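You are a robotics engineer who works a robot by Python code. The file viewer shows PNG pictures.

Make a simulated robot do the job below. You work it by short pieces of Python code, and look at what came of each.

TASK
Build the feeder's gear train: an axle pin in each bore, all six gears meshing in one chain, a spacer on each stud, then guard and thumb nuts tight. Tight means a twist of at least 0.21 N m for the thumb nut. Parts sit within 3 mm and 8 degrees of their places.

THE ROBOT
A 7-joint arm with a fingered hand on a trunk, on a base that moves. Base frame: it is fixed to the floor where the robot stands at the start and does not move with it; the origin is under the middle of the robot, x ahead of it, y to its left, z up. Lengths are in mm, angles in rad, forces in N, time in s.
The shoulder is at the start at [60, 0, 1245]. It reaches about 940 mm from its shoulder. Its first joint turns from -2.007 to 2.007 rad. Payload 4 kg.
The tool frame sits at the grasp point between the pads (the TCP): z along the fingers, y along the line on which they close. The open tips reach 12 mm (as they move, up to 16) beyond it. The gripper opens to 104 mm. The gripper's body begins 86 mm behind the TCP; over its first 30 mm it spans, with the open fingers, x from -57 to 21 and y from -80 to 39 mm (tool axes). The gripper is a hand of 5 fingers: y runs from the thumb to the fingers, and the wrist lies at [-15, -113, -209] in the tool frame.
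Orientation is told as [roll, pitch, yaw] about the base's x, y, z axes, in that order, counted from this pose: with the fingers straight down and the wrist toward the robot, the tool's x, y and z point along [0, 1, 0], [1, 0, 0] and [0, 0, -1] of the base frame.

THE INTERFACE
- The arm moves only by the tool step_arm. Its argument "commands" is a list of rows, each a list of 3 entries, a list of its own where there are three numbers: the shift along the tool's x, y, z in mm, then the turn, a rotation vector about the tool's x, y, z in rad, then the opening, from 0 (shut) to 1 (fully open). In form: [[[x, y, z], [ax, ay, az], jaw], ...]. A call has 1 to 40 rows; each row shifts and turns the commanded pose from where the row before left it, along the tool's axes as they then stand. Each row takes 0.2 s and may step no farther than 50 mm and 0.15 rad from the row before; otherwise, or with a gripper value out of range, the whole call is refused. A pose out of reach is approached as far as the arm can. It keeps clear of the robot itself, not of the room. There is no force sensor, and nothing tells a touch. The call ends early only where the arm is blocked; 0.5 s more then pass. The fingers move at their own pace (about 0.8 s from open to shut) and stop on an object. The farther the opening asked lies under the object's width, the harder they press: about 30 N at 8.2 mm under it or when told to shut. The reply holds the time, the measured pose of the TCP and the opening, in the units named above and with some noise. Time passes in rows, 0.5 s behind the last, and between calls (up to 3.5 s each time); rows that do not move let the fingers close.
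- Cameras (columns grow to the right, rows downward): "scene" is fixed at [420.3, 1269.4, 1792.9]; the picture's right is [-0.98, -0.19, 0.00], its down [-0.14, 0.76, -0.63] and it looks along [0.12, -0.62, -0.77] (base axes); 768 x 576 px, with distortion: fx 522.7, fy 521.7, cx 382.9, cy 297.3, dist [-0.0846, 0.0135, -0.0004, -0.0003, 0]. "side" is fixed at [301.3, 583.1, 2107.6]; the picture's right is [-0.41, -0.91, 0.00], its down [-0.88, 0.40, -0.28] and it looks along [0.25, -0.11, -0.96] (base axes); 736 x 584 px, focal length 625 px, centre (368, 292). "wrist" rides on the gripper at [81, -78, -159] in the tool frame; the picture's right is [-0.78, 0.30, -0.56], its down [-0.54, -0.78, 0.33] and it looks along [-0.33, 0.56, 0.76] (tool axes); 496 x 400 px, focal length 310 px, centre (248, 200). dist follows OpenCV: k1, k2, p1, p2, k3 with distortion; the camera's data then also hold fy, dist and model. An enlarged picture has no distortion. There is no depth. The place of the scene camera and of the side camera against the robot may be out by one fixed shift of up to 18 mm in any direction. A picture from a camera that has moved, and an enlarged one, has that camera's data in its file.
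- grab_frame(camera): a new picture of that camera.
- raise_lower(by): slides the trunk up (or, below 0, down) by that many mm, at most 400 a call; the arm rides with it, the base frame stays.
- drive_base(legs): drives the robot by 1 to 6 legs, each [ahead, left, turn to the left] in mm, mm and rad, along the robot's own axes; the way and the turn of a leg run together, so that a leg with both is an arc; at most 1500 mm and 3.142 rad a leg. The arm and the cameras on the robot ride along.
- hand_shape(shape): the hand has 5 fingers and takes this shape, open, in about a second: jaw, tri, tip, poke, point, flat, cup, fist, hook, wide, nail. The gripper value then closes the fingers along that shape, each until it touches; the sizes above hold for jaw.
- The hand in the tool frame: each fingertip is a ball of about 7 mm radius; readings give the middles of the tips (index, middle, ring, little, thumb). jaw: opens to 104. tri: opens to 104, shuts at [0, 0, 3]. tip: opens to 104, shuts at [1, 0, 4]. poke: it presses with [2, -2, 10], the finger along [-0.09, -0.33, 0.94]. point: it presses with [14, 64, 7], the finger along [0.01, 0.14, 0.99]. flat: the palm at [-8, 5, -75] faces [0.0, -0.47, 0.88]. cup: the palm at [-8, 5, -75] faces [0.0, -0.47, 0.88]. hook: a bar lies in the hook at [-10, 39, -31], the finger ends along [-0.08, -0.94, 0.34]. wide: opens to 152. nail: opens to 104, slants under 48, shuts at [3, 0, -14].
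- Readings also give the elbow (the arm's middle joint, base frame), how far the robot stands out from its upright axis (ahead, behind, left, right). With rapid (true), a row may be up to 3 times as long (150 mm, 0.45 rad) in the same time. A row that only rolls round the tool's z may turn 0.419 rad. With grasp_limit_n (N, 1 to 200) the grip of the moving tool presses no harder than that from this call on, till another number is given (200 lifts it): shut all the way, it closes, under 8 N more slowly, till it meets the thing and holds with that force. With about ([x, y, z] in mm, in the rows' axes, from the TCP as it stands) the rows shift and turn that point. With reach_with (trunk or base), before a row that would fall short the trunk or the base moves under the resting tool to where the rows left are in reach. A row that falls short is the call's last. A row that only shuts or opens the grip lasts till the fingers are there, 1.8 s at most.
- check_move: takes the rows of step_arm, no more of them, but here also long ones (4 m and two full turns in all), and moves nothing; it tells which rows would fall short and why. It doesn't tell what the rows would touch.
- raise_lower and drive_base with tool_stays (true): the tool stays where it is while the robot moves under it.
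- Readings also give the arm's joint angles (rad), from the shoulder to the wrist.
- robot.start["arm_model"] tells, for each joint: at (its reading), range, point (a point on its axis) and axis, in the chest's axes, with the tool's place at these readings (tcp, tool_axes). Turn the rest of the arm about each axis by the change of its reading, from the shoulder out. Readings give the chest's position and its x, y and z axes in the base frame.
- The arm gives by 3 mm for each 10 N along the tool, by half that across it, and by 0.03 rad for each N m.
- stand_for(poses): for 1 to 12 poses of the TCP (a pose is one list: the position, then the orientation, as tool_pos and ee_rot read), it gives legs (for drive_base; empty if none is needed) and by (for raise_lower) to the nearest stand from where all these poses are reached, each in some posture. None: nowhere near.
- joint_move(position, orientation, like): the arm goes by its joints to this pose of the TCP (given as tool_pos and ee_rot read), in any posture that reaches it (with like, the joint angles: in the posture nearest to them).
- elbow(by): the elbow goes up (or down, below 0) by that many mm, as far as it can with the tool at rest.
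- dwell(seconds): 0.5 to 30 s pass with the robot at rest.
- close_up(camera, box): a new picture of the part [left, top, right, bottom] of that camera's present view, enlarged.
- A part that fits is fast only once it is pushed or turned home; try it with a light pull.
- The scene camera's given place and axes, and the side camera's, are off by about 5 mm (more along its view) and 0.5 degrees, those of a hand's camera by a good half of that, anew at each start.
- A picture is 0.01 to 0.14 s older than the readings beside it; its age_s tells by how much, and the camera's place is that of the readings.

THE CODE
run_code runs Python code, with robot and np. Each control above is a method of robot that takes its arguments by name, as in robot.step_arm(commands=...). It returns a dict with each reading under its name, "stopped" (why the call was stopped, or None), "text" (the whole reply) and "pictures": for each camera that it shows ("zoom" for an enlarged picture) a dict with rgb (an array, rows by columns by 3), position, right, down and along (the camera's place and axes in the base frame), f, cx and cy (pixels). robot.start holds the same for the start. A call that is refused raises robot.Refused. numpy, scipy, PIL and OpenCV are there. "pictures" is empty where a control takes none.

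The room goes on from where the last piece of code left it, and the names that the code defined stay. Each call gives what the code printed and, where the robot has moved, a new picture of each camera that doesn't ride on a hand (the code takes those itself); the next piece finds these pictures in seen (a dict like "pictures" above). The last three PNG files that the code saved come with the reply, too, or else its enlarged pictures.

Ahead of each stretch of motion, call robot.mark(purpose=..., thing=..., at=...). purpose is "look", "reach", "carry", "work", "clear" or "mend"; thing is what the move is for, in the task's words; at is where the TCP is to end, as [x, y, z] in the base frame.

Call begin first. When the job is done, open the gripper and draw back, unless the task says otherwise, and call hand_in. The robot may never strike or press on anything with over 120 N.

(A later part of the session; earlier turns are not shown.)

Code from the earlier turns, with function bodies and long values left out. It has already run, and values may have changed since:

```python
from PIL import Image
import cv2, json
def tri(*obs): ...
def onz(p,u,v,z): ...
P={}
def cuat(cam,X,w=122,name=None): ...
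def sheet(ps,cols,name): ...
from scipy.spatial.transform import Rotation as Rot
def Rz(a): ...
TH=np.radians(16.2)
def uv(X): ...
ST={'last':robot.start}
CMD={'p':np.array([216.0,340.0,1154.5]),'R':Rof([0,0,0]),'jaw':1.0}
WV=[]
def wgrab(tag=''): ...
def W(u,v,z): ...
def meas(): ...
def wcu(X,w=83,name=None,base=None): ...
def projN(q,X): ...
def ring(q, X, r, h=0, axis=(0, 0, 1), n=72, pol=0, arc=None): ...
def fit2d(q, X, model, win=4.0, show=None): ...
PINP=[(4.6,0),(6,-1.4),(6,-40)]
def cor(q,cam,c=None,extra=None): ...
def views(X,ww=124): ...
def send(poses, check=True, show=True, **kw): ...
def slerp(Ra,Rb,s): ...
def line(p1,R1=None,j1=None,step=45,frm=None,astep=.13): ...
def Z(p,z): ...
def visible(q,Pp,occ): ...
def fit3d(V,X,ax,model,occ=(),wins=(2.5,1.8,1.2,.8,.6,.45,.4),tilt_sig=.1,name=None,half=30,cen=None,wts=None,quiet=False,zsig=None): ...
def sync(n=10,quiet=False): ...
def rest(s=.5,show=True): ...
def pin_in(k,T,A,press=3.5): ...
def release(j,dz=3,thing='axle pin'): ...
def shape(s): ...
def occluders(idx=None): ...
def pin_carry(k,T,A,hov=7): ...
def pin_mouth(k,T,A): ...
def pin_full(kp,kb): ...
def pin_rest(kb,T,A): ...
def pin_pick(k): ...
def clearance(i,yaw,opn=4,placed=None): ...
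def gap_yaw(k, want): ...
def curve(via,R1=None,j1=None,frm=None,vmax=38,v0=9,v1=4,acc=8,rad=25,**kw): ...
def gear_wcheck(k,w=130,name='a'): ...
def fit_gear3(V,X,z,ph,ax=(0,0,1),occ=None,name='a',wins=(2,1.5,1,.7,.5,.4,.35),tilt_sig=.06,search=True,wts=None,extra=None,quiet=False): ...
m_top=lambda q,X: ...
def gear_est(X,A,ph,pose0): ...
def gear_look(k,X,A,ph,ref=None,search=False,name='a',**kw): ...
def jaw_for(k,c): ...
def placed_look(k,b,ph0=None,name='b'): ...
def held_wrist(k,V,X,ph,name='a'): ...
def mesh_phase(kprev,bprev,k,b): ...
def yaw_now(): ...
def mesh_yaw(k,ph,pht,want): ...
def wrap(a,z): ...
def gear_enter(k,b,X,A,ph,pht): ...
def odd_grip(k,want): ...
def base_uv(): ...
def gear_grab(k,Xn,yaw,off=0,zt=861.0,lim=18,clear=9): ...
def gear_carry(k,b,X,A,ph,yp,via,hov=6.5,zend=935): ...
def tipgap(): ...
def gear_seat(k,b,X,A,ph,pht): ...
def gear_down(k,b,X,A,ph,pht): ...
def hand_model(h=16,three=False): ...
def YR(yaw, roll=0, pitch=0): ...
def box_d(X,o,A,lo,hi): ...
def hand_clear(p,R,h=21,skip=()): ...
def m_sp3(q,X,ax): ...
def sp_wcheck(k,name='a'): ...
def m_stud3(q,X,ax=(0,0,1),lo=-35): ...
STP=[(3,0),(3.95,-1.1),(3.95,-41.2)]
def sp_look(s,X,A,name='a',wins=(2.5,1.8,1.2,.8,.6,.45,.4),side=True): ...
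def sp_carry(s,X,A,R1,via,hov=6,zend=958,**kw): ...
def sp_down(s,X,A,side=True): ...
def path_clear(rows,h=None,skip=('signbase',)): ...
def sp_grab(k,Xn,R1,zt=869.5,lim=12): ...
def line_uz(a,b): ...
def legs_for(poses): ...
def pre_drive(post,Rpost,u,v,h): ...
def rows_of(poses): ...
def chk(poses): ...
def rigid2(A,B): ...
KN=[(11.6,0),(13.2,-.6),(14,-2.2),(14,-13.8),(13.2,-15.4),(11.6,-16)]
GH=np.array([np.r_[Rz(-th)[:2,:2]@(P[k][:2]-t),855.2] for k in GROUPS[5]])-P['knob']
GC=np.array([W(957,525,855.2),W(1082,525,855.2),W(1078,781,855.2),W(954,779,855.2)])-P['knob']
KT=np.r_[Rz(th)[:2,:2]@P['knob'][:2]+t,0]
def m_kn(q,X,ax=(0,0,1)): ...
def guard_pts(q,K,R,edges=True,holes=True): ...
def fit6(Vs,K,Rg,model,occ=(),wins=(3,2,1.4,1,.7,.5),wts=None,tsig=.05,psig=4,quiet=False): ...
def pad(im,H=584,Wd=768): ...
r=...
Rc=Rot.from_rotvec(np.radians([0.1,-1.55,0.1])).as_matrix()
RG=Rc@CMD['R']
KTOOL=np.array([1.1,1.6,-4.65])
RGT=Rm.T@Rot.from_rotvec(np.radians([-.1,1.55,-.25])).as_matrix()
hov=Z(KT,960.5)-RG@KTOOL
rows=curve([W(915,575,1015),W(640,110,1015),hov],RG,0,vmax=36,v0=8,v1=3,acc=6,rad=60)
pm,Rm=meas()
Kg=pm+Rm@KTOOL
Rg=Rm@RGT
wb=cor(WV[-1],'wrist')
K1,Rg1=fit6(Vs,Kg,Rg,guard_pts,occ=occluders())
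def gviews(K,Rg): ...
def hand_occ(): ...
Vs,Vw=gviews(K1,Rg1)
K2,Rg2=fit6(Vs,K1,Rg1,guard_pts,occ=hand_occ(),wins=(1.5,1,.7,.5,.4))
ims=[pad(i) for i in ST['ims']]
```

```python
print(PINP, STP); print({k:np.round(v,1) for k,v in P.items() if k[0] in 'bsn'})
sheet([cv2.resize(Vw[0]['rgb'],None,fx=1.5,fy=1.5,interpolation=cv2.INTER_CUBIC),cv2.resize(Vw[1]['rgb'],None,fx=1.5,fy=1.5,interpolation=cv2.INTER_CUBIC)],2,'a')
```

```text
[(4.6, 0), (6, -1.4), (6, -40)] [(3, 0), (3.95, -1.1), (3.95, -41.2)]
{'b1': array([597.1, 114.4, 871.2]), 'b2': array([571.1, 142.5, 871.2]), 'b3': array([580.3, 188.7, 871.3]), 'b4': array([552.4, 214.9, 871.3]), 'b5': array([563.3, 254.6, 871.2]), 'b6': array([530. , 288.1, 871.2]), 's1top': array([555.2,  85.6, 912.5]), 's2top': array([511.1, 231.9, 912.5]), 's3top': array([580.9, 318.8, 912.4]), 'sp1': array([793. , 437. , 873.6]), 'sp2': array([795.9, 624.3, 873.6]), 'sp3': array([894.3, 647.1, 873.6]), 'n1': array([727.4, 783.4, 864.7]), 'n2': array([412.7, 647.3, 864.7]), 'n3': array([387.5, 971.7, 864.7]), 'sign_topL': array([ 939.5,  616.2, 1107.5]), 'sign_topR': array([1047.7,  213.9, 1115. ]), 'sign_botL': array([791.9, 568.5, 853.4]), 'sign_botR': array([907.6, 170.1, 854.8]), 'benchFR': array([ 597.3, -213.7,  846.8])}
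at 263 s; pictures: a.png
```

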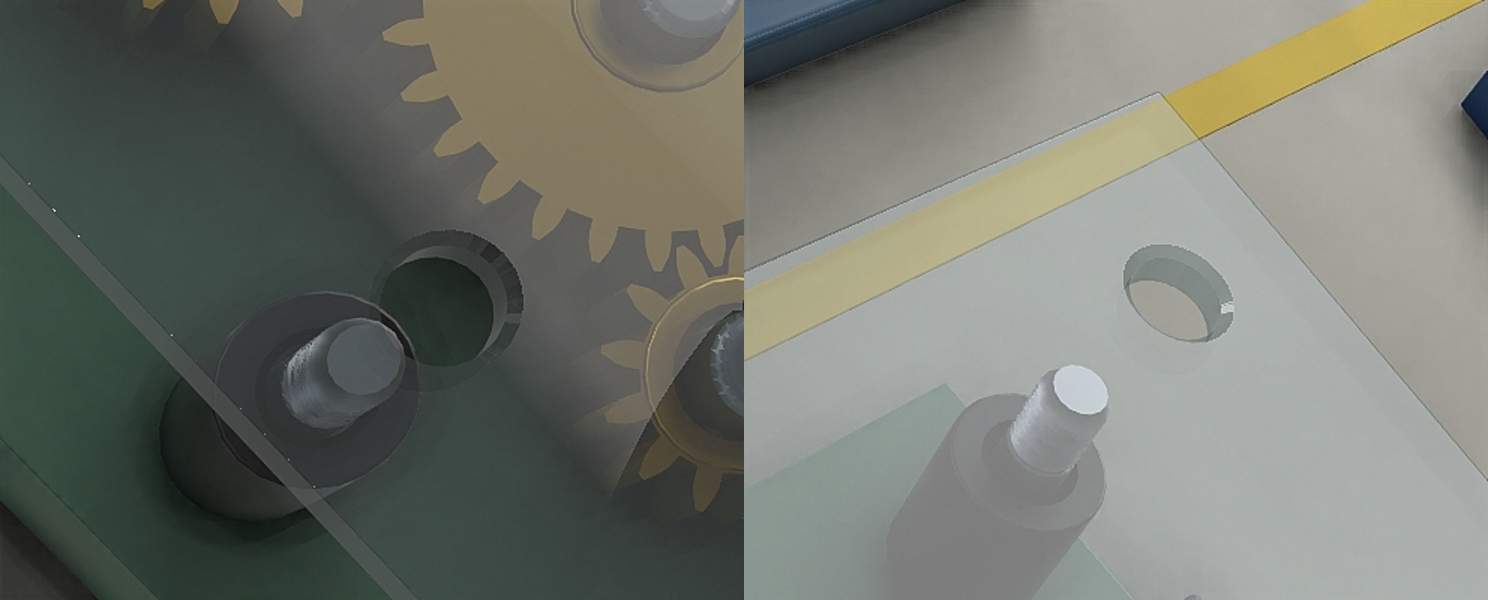

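```python
from scipy.optimize import least_squares
def recam(q,x):
    o=dict(q);A_=Rot.from_rotvec(x[3:]).as_matrix();o.update(position=q['position']+x[:3],right=A_@q['right'],down=A_@q['down'],along=A_@q['along']);return o
def wtie(wb,names=('s2','s3','b2','b3','b4','b5','b6','b1'),win=5,x0=None,show=None):
    obs=[];x0=np.zeros(6) if x0 is None else x0
    for k in names:
        X_=P[k+'top'] if k[0]=='s' else Z(P[k],893.75);r_=3 if k[0]=='s' else 4.6
        u_=projN(recam(wb,x0),X_)
        if not(15<u_[0]<481 and 15<u_[1]<385) or not visible(wb,X_[None],hand_occ()[:9])[0]: continue
        q=cor(wcu(X_,83,base=recam(wb,x0)),'wrist')
        c_,rms,fr,_=fit2d(recam(q,x0),X_,lambda q,X:ring(q,X,r_,0,n=36),win,show)
        if fr>.45: obs.append((k,q,X_,c_))
    def f(x): return np.r_[np.concatenate([(projN(recam(q,x),X_)-c_)*((X_-q['position'])@q['along'])/q['f']/.25 for k,q,X_,c_ in obs]),x[:3]/3,x[3:]/.006]
    s_=least_squares(f,x0,loss='soft_l1');print('tie',s_.x[:3].round(2),(s_.x[3:]*1e3).round(1),{o[0]:(s_.fun[2*i:2*i+2]*.25).round(2).tolist() for i,o in enumerate(obs)})
    return s_.x
sh_=[];XW=wtie(Vw[2],show=sh_);sheet(sh_,len(sh_),'a')
Vw2=[recam(q,XW) for q in Vw]
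for q,h in zip(Vw2[:2],GH[1:]):
    X_=K2+Rg2@h;c_,rms,fr,_=fit2d(q,X_,lambda q,X:ring(q,X,5.65,0,n=48),5);print(c_,projN(q,X_),fr,(onz(q,*c_,X_[2])-X_).round(2))
K3,Rg3=fit6(Vs+Vw2,K2,Rg2,guard_pts,occ=hand_occ()[:9],wins=(2.5,2,1.5,1,.7,.5,.4))
sheet(ST['ims'][3:],3,'b')
print('holes-studs',[(K3+Rg3@h-P[k+'top']).round(2) for h,k in zip(GH,('s1','s2','s3'))])
```

```text
tie [-1.92  2.95  1.34] [-5.1 -0.3  1. ] {'s2': [0.03, 0.25], 's3': [-0.1, 0.5], 'b2': [-0.25, -0.05], 'b3': [-0.3, -0.5], 'b4': [0.75, -0.53], 'b5': [0.19, 0.03], 'b6': [-0.22, -0.24], 'b1': [0.32, 0.58]}
[299.677 200.94 ] [279.732 189.248] 0.7083333333333334 [ 1.47 -2.24  0.  ]
[290.041 195.61 ] [277.935 179.   ] 1.0 [ 0.63 -2.96  0.  ]
fit6 [566.55 202.97 961.46] rot deg [-1.49 -2.19 -1.27] inl [(118, 159), (135, 231), (48, 123), (19, 41), (36, 55), (80, 182)] sd [0.05 0.05 0.08] [0.05 0.08 0.02]
holes-studs [array([-2.97,  0.6 , 26.18]), array([-0.07,  1.34, 20.72]), array([ 1.57, -0.  , 21.18])]
at 263 s; pictures: a.png, b.png
```

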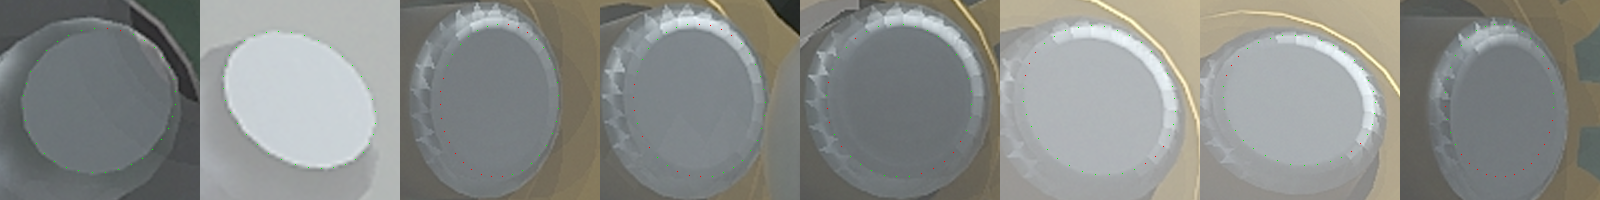

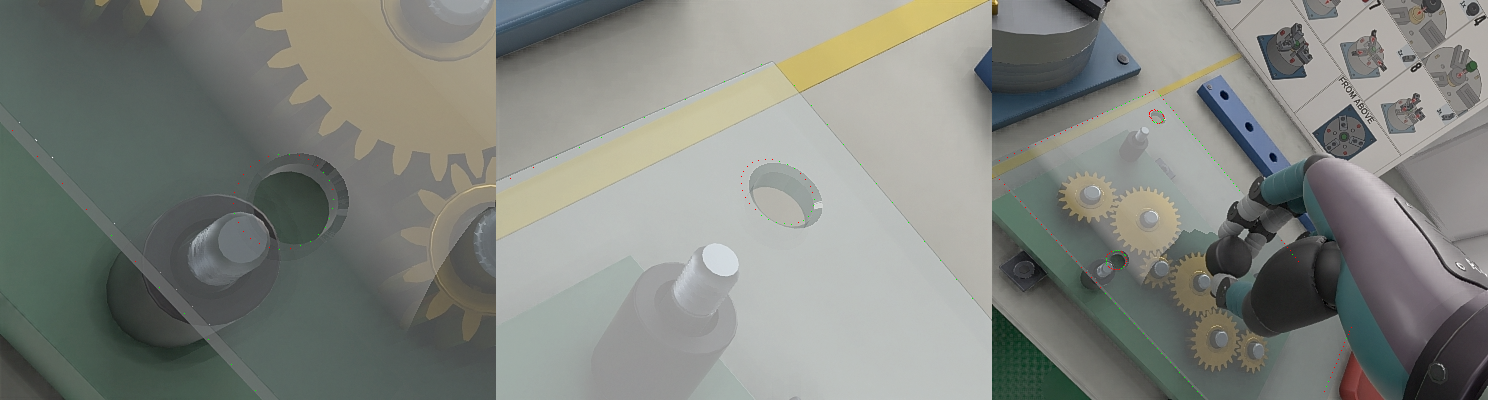

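```python
def enh(q,X,half,size=370,marks=None):
    sc=q['f']/((X-q['position'])@q['along']);c=projN(q,X);h=half*sc;s=size/(2*h)
    M=np.array([[s,0,s*(.5-(c[0]-h))-.5],[0,s,s*(.5-(c[1]-h))-.5]]);im=cv2.warpAffine(q['rgb'],M,(size,size),flags=cv2.INTER_CUBIC).astype(float)
    lo,hi=np.percentile(im,1),np.percentile(im,98);im=np.clip((im-lo)/(hi-lo)*255,0,255).astype('u1')
    if marks is not None:
        for u_ in projN(q,marks):
            x_,y_=np.floor((u_-c+h)*s).astype(int)
            if 0<=x_<size-1 and 0<=y_<size-1: im[y_:y_+2,x_:x_+2]=(255,0,255)
    return im
def hole_sheet(Vs,K,Rg,name):
    ims=[]
    for q in Vs[:2]:
        for h,k in zip(GH[1:],('s2','s3')):
            X_=K+Rg@h;mk=np.vstack([ring(q,X_,5.65,0,n=12)[0],ring(q,P[k+'top'],3,0,n=8)[0]])
            ims.append((enh(q,X_-[0,0,8],20),enh(q,X_-[0,0,8],20,marks=mk)))
    sheet([i[0] for i in ims]+[i[1] for i in ims],4,name)
hole_sheet(Vs,K3,Rg3,'a')
```

```text
at 263 s; pictures: a.png
```

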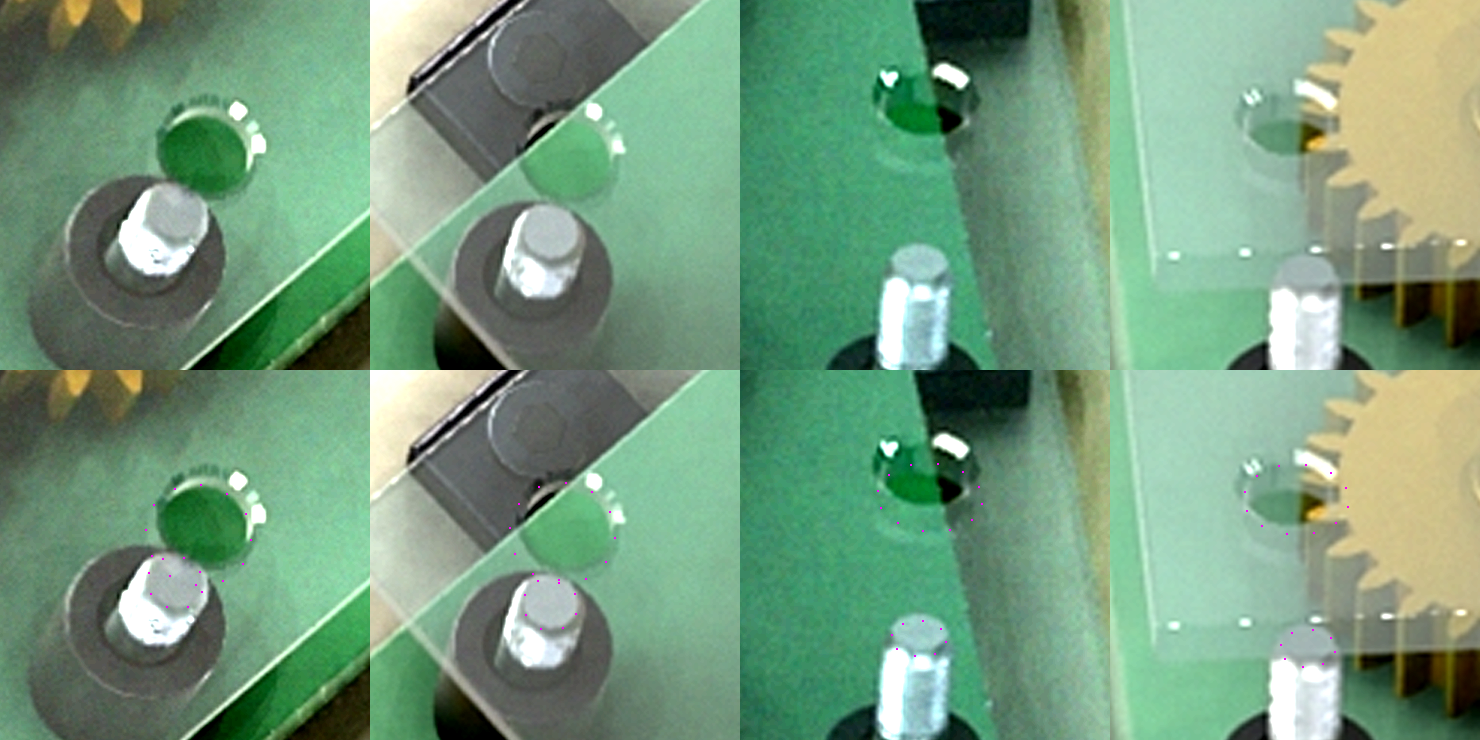

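```python
def unenh(q,X,half,xy,size=370):
    sc=q['f']/((X-q['position'])@q['along']);c=projN(q,X);h=half*sc;return c-h+np.array(xy,float)*2*h/size
Hc=[]
for h,k,a_,b_,c_,qw_ in zip(GH[1:],('s2','s3'),[(211,146),(203,148)],[(187,98),(180,117)],[(299.7,200.9),(290.0,195.6)],Vw2[:2]):
    X_=K3+Rg3@h-[0,0,8];o1=(Vs[0],*unenh(Vs[0],X_,20,a_));o2=(Vs[1],*unenh(Vs[1],X_,20,b_));o3=(qw_,*c_)
    x2,e2_=tri(o1,o2);x3,e3_=tri(o1,o2,o3);Hc.append(x3)
    print(k,(x2-P[k+'top']).round(2),np.round(e2_,2),(x3-P[k+'top']).round(2),np.round(e3_,2))
print(np.linalg.norm(Hc[0]-Hc[1]),np.linalg.norm(GH[1]-GH[2]),np.linalg.norm(P['s2top']-P['s3top']))
# knob from its silhouette
print(KN)
qs_,qc_,qw_=views(K3);qw_=recam(qw_,XW)
Kk,axk=fit3d([qs_,qc_,qw_],K3,Rg3[:,2],m_kn,occ=occluders(),name='a',half=25,cen=-10,tilt_sig=.02)
sheet([enh(Vs[1],K3+Rg3@GC[i],25,marks=np.array([K3+Rg3@GC[i]])) for i in range(4)]+[enh(Vs[0],K3+Rg3@GC[i],25,marks=np.array([K3+Rg3@GC[i]])) for i in (2,3)]+[enh(Vs[2],K3+Rg3@GC[1],25,marks=np.array([K3+Rg3@GC[1]]))]+[enh(Vs[1],K3+Rg3@GH[0],25,marks=np.array([K3+Rg3@GH[0]]))],4,'b')
```

```text
s2 [ 0.65 -0.01 23.5 ] [0.02 0.02] [ 0.56  0.32 23.85] [0.21 0.08 0.17]
s3 [ 2.58 -1.81 21.13] [0.01 0.01] [ 2.35 -1.32 21.73] [0.35 0.18 0.3 ]
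111.33656228127495 111.44438086820001 111.44438087755417
[(11.6, 0), (13.2, -0.6), (14, -2.2), (14, -13.8), (13.2, -15.4), (11.6, -16)]
fit [567.48 202.28 963.79] tilt deg [-2.1  1.2] inl [(77, 83), (60, 90), (70, 81)] sd [0.13 0.09 0.08] [0.54 0.72]
at 263 s; pictures: a.png, b.png
```

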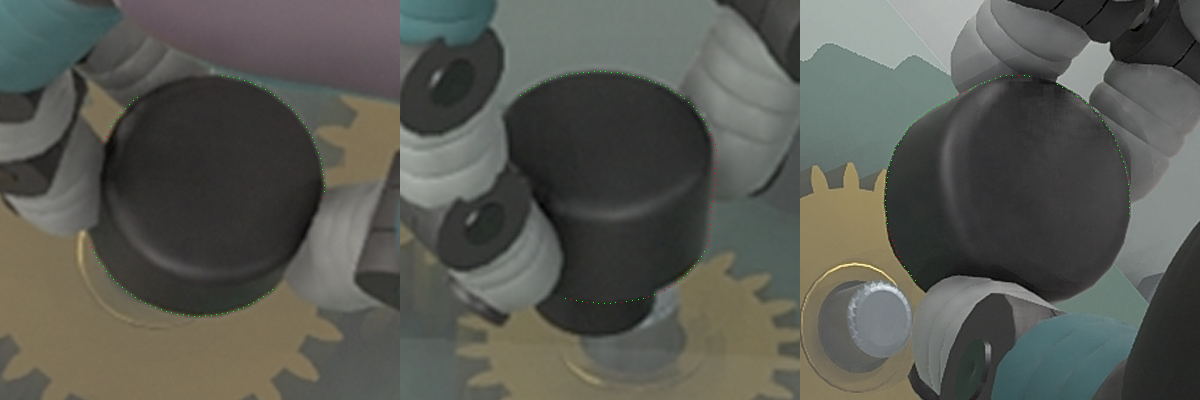

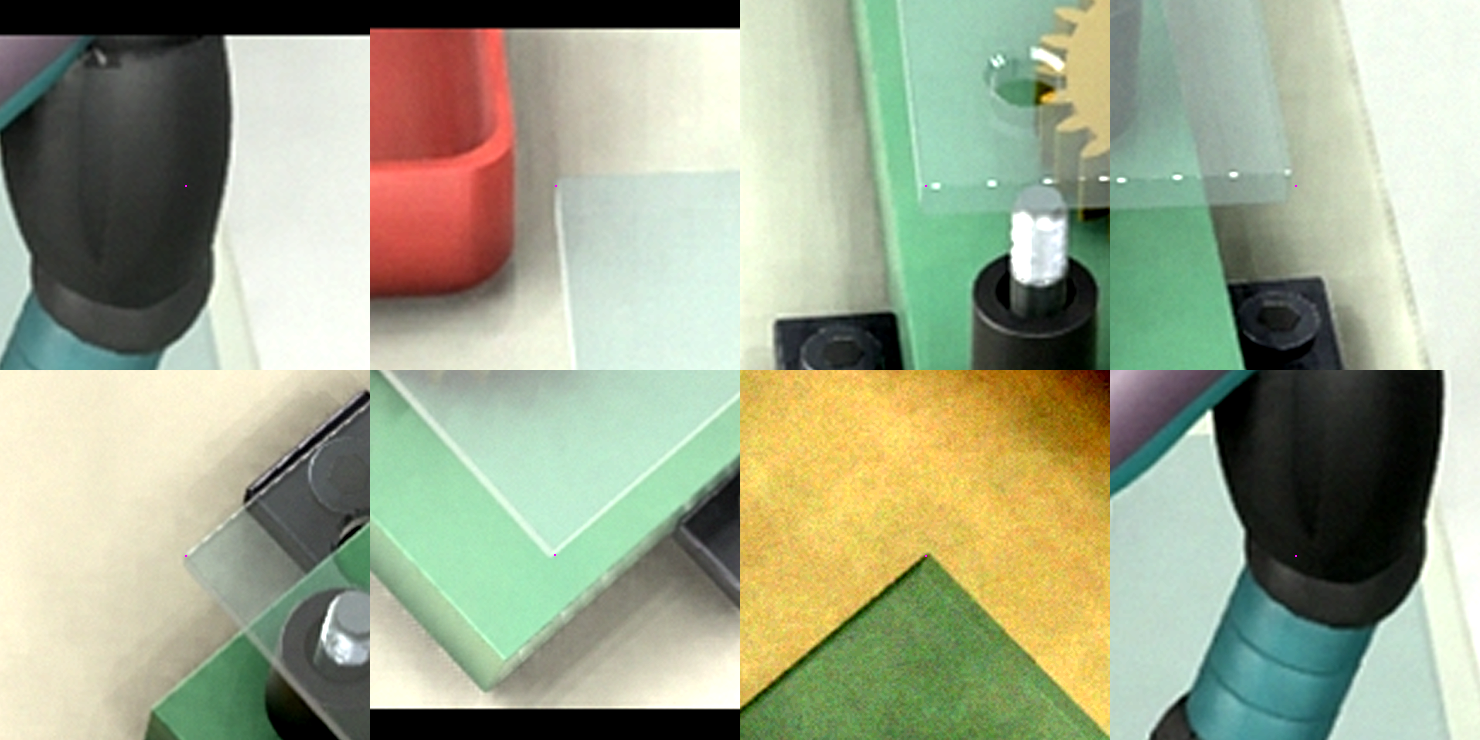

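```python
X_=K3+Rg3@GC[1]
c1_,e_=tri((Vs[1],*unenh(Vs[1],X_,25,(556-370,179))),(Vs[2],*unenh(Vs[2],X_,25,(927-740,553-370))));print(c1_-X_,e_)
def rigid3(A_,B_,w=None):
    A_=np.array(A_);B_=np.array(B_);w=np.ones(len(A_)) if w is None else np.array(w,float)
    ma=np.average(A_,0,w);mb_=np.average(B_,0,w);Rr,_=Rot.align_vectors(B_-mb_,A_-ma,w);Rr=Rr.as_matrix();t_=mb_-Rr@ma
    print('rigid',t_.round(2),np.degrees(Rot.from_matrix(Rr).as_rotvec()).round(2),'res',(B_-A_@Rr.T-t_).round(2).tolist());return t_,Rr
K4,Rg4=rigid3([GH[1],GH[2],[0,0,0]],[Hc[0],Hc[1],Kk])
K4,Rg4=rigid3([GH[1],GH[2],[0,0,0],GC[1]],[Hc[0],Hc[1],Kk,c1_],[1,1,1,.5])
print('holes-studs',[(K4+Rg4@h-P[k+'top']).round(2) for h,k in zip(GH,('s1','s2','s3'))])
```

```text
[-0.159  0.033  0.998] [np.float64(0.010102979569415955), np.float64(0.010102979569364345)]
rigid [567.54 202.16 963.85] [-2.27 -1.07 -1.43] res [[0.09, -0.03, 0.04], [-0.02, -0.09, 0.02], [-0.07, 0.12, -0.06]]
rigid [567.58 202.31 963.65] [-2.12 -0.87 -1.35] res [[0.18, -0.18, -0.04], [0.19, -0.33, -0.03], [-0.1, -0.03, 0.13], [-0.53, 1.08, -0.14]]
holes-studs [array([-2.67, -0.27, 29.97]), array([ 0.38,  0.49, 23.88]), array([ 2.16, -0.99, 21.76])]
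at 263 s; pictures: none, as the robot has not moved
```

```python
RGT_=Rz(np.radians(-.18));KT2=KT+[.15,.2,0]
def guard_goal(K,Rg,z):
    pm,Rm=meas();Rc=RGT_@Rg.T;p1=Z(KT2,z)+Rc@(pm-K);return CMD['p']+p1-pm,Rc@CMD['R'],Rc
pg,Rn,Rc=guard_goal(K4,Rg4,948.5)
pm0,Rm0=meas();c0=CMD['p'].copy();Ra_=CMD['R'].copy()
rows=[(np.r_[(c0+(pg-c0)*f)[:2],(c0+(pg-c0)*g_)[2]],slerp(Ra_,Rn,f),0) for f,g_ in [(.3,.15),(.65,.4),(.9,.68),(1,.9),(1,1),(1,1)]]
send(rows)
pm,Rm=meas();Kp=pm+Rm@Rm0.T@(K4-pm0);Rp_=Rm@Rm0.T@Rg4
print(Kp,np.degrees(Rot.from_matrix(Rp_).as_rotvec()))
Vs,Vw=gviews(Kp,Rp_);hole_sheet(Vs,Kp,Rp_,'a')
sheet([cv2.resize(Vw[0]['rgb'],None,fx=1.5,fy=1.5,interpolation=cv2.INTER_CUBIC),cv2.resize(Vw[1]['rgb'],None,fx=1.5,fy=1.5,interpolation=cv2.INTER_CUBIC)],2,'b')
```

```text
t 264.3 pos [567.5, 199.4, 942.5] rot [0.023, -0.026, 0.651] w 17.3 stopped None q [1.845, 1.721, 1.405, 1.843, -1.281, 0.944, -0.792] base [164.4, 435.5, 0.007]
   err [-0.036 -0.256 -0.846] rot err mrad [-4.4  3.8 -2.6] tips [8.4, 19.3, 4.4] [-11.8, 14.9, 2.4] [0.5, -15.3, 3.0] rows 6
[569.506 201.791 946.91 ] [ 0.03   0.167 -0.097]
at 264 s; pictures: scene, side, a.png, b.png
```

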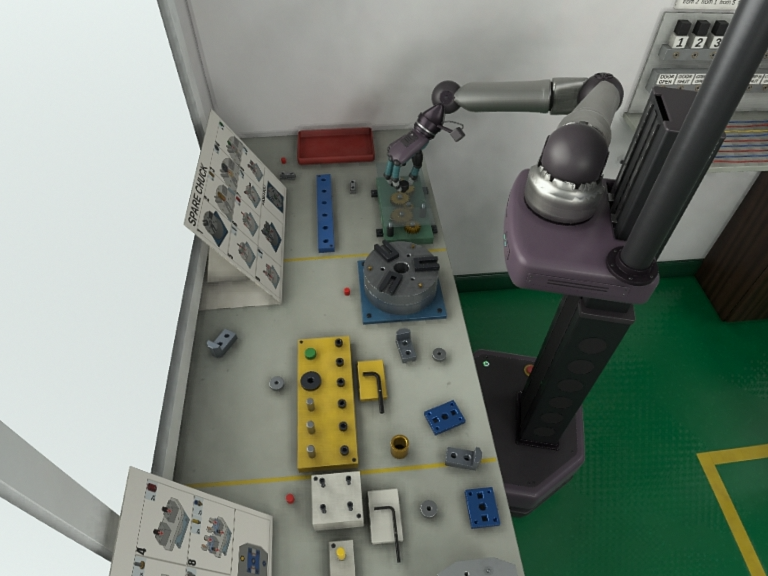

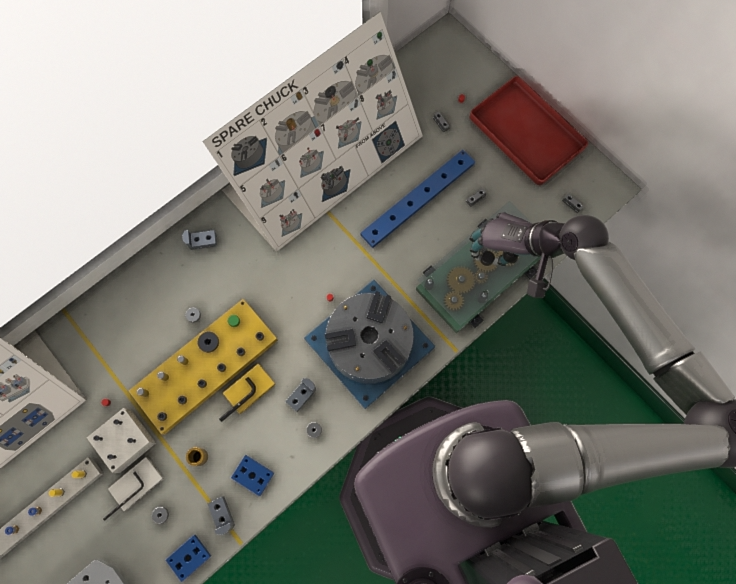

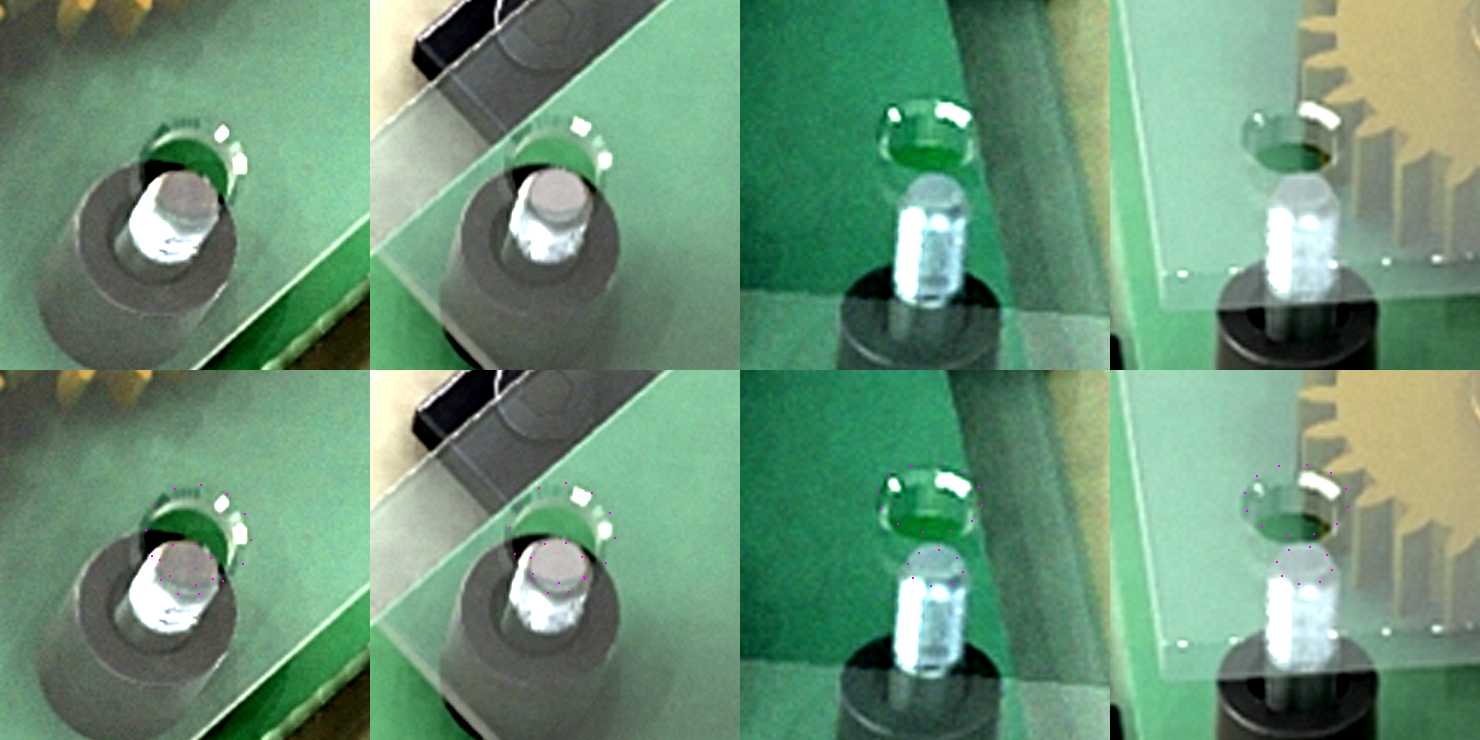

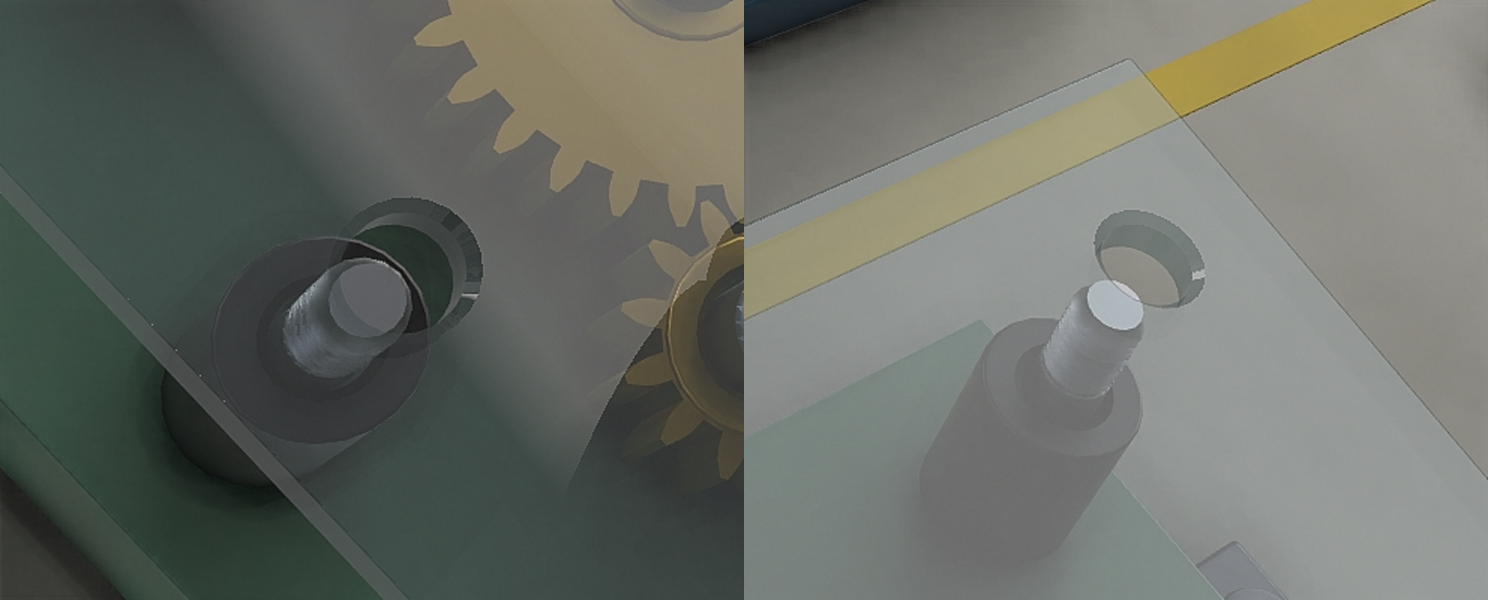

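```python
XW=wtie(Vw[2],names=('s2','s3'),x0=XW,win=3)
Vw2=[recam(q,XW) for q in Vw];Hc=[]
for h,k,a_,b_,c_,qw_ in zip(GH[1:],('s2','s3'),[(192,168),(188,167)],[(187,135),(180,137)],[(412/1.5,266/1.5),((1150-744)/1.5,258/1.5)],Vw2[:2]):
    X_=Kp+Rp_@h-[0,0,8];o1=(Vs[0],*unenh(Vs[0],X_,20,a_));o2=(Vs[1],*unenh(Vs[1],X_,20,b_));o3=(qw_,*c_)
    x2,e2_=tri(o1,o2);x3,e3_=tri(o1,o2,o3);Hc.append(x3)
    print(k,(x2-P[k+'top']).round(2),np.round(e2_,2),(x3-P[k+'top']).round(2),np.round(e3_,2))
qs_,qc_,qw_=views(Kp);qw_=recam(qw_,XW)
Kk,axk=fit3d([qs_,qc_,qw_],Kp,Rp_[:,2],m_kn,occ=occluders(),name='a',half=25,cen=-10,tilt_sig=.01)
K5,Rg5=rigid3([GH[1],GH[2],[0,0,0]],[Hc[0],Hc[1],Kk])
print('holes-studs',[(K5+Rg5@h-P[k+'top']).round(2) for h,k in zip(GH,('s1','s2','s3'))])
q3=cor(cuat('side',K5+Rg5@GC[1]),'side');X_=K5+Rg5@GC[1]
sheet([enh(Vs[1],X_,25,marks=X_[None]),enh(q3,X_,25,marks=X_[None]),enh(Vs[1],P['s1top'],25,marks=np.vstack([ring(q,K5+Rg5@GH[0],5.65,0,n=12)[0],ring(q,P['s1top'],3,0,n=8)[0]]))],3,'b')
```

```text
tie [-1.17 -0.04  0.05] [0.  0.8 1.2] {'s2': [0.01, 0.01], 's3': [-0.01, -0.01]}
s2 [1.28 0.33 8.68] [0.08 0.08] [1.34 0.27 8.64] [0.14 0.03 0.11]
s3 [1.35 0.16 8.15] [0.31 0.31] [1.26 0.18 8.05] [0.2  0.42 0.24]
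fit [569.25 202.37 946.47] tilt deg [0.02 0.02] inl [(72, 81), (48, 90), (48, 81)] sd [0.09 0.08 0.09] [0.45 0.49]
rigid [569.37 202.34 946.51] [-0.31  0.04 -0.26] res [[0.16, -0.01, 0.05], [-0.03, -0.01, -0.01], [-0.12, 0.02, -0.04]]
holes-studs [array([0.99, 0.22, 9.36]), array([1.18, 0.28, 8.58]), array([1.29, 0.19, 8.06])]
at 264 s; pictures: a.png, b.png
```

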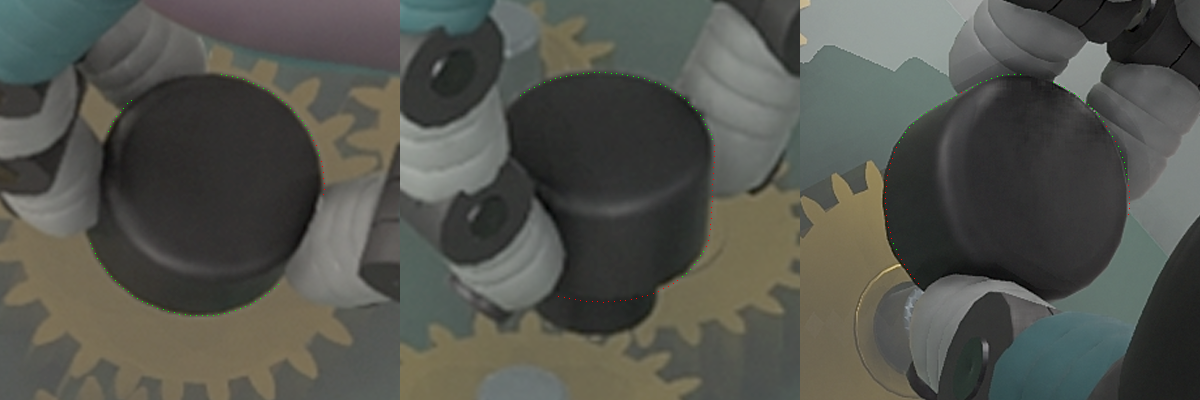

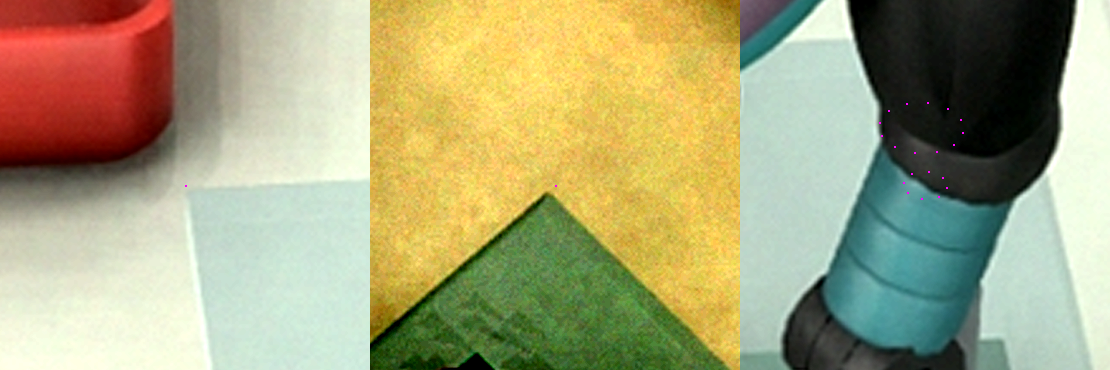

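```python
c0=CMD['p'].copy();Rn=Rot.from_rotvec(np.radians([.2,0,.05])).as_matrix()@CMD['R'];pm0,Rm0=meas()
dxy=np.array([-1.1,-.05,0])
rows=[(c0+dxy*f+[0,0,-dz],Rn,0) for f,dz in [(1,.3),(1,1.5),(1,3),(1,5),(1,7),(1,9),(1,10)]]
send(rows)
pm,Rm=meas();Kp=pm+Rm@Rm0.T@(K5-pm0);Rp_=Rm@Rm0.T@Rg5
print(Kp,np.degrees(Rot.from_matrix(Rp_).as_rotvec()))
Vs,Vw=gviews(Kp,Rp_);hole_sheet(Vs,Kp,Rp_,'a')
sheet([Vw[0]['rgb'],Vw[1]['rgb'],Vw[2]['rgb']],3,'b')
qs_,qc_,qw_=views(Kp)
Kk,axk=fit3d([qs_,qc_],Kp,Rp_[:,2],m_kn,occ=occluders(),half=25,cen=-10,tilt_sig=.01)
```

```text
t 266.1 pos [565.5, 198.7, 933.3] rot [0.022, -0.029, 0.652] w 17.3 stopped None q [1.854, 1.745, 1.398, 1.841, -1.304, 0.946, -0.799] base [164.4, 435.5, 0.007]
   err [-0.936 -0.906 -0.046] rot err mrad [-6.9  0.8 -2.5] tips [8.4, 19.3, 4.4] [-9.7, 16.0, 2.6] [0.5, -15.3, 3.0] rows 7
[567.355 201.641 937.319] [-0.256 -0.135 -0.201]
fit [567.11 202.53 937.77] tilt deg [0.03 0.09] inl [(76, 83), (49, 91)] sd [0.1  0.09 0.12] [0.5  0.51]
at 266 s; pictures: scene, side, a.png, b.png
```

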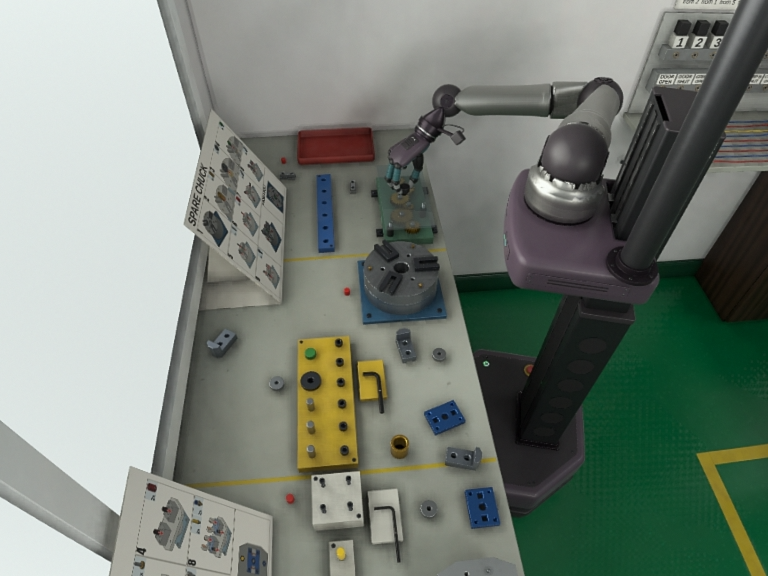

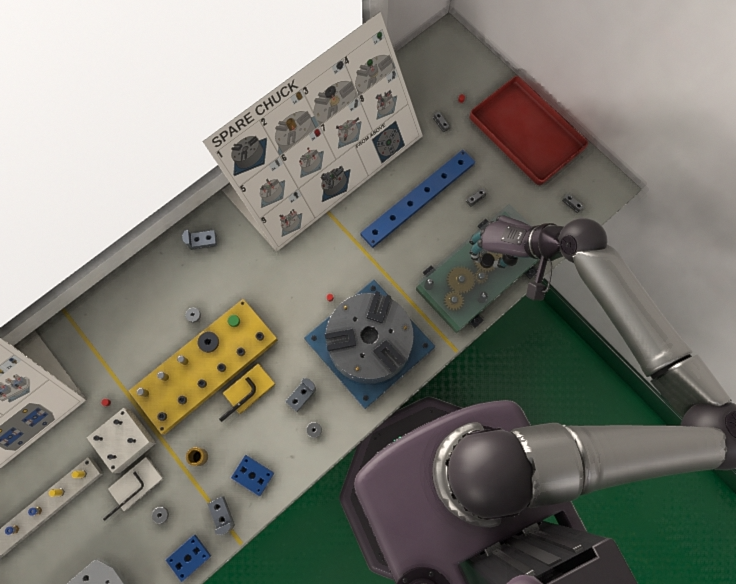

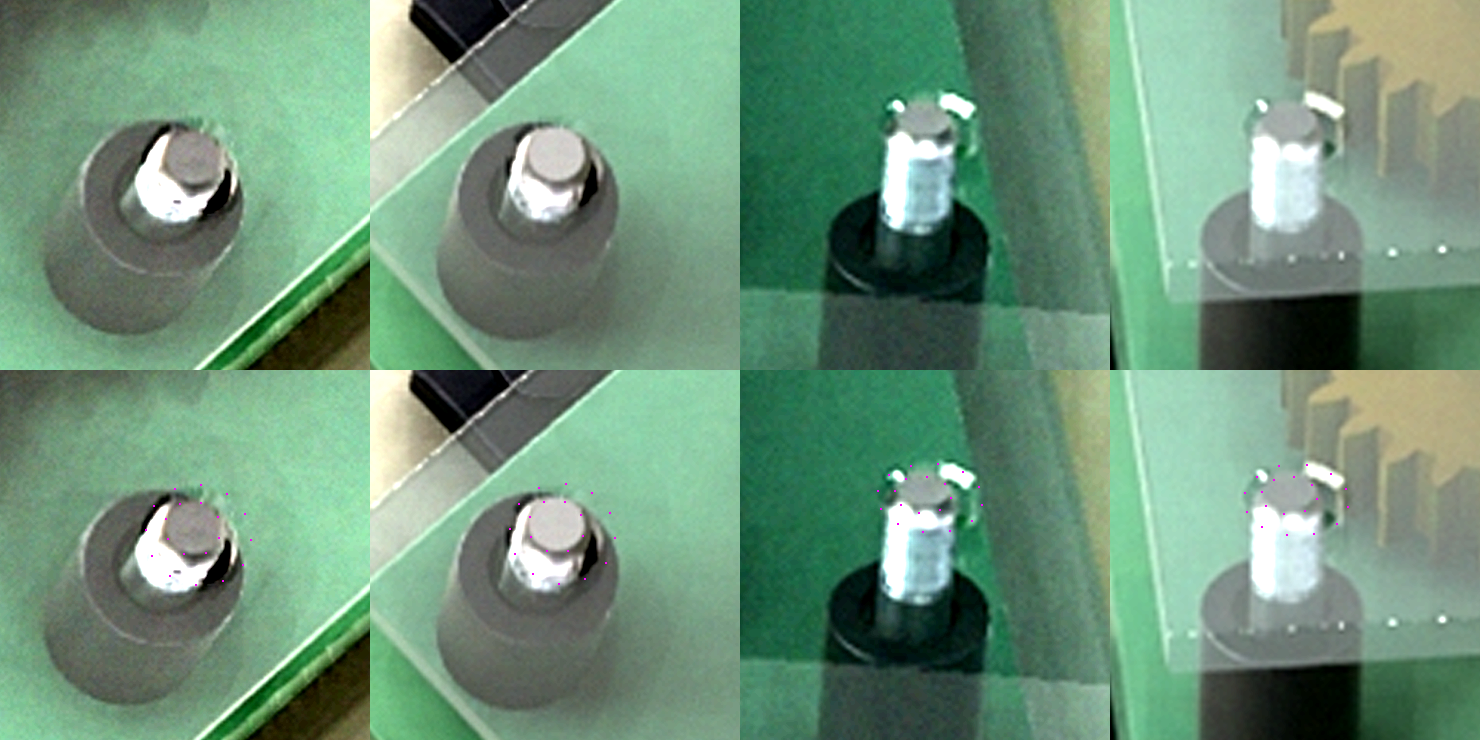

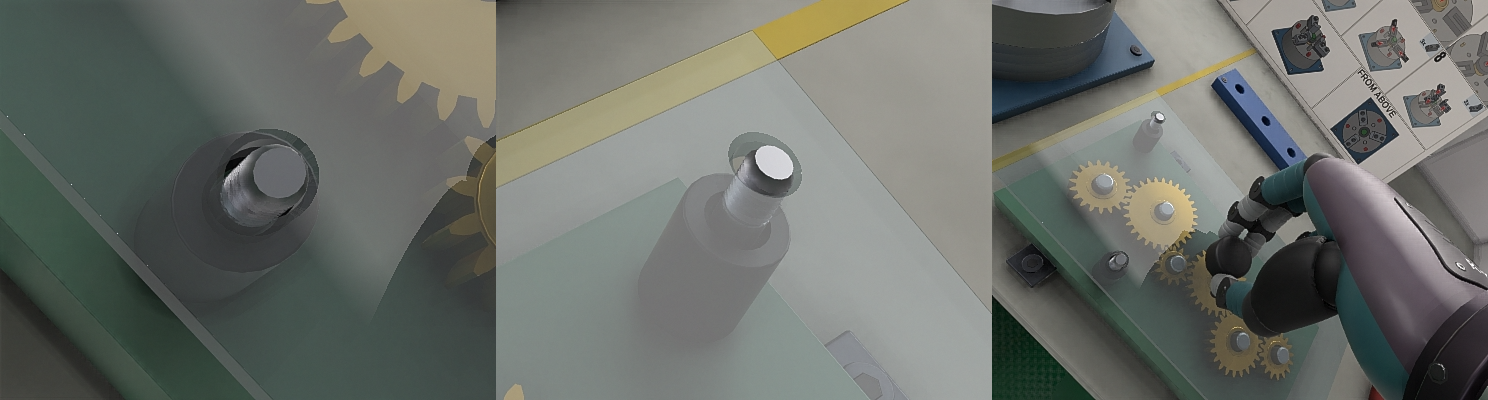

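```python
c0=CMD['p'].copy();Rn=CMD['R'].copy();pm0,Rm0=meas();K6=Kk.copy();Rg6=Rp_.copy()
dxy=np.array([.9,-.1,0])
rows=[(c0+dxy*f+[0,0,-dz],Rn,0) for f,dz in [(.6,2),(1,4.5),(1,7),(1,9.3),(1,11),(1,12.5),(1,12.5)]]
send(rows)
pm,Rm=meas();Kp=pm+Rm@Rm0.T@(K6-pm0);Rp_=Rm@Rm0.T@Rg6
print(Kp,np.degrees(Rot.from_matrix(Rp_).as_rotvec()))
Vs,Vw=gviews(Kp,Rp_);hole_sheet(Vs,Kp,Rp_,'a')
sheet([Vw[0]['rgb'],Vw[1]['rgb'],Vw[2]['rgb']],3,'b')
qs_,qc_,qw_=views(Kp)
Kk,axk=fit3d([qs_,qc_],Kp,Rp_[:,2],m_kn,occ=occluders(),half=25,cen=-10,tilt_sig=.01)
Image.fromarray(Vs[1]['rgb']).save('c.png')
```

```text
t 267.5 pos [567.6, 200.2, 924.4] rot [0.022, -0.029, 0.65] w 17.8 stopped None q [1.845, 1.759, 1.377, 1.826, -1.314, 0.929, -0.81] base [164.3, 435.5, 0.007]
   err [0.264 0.694 3.554] rot err mrad [-6.9  0.8 -4.5] tips [8.4, 19.3, 4.4] [-9.3, 16.3, 3.0] [0.5, -15.3, 3.0] rows 7
[569.219 204.029 928.871] [-0.256 -0.134 -0.316]
fit [568.63 202.32 927.54] tilt deg [0.1  0.03] inl [(75, 81), (48, 88)] sd [0.1  0.09 0.13] [0.49 0.52]
at 268 s; pictures: scene, side, a.png, b.png, c.png
```

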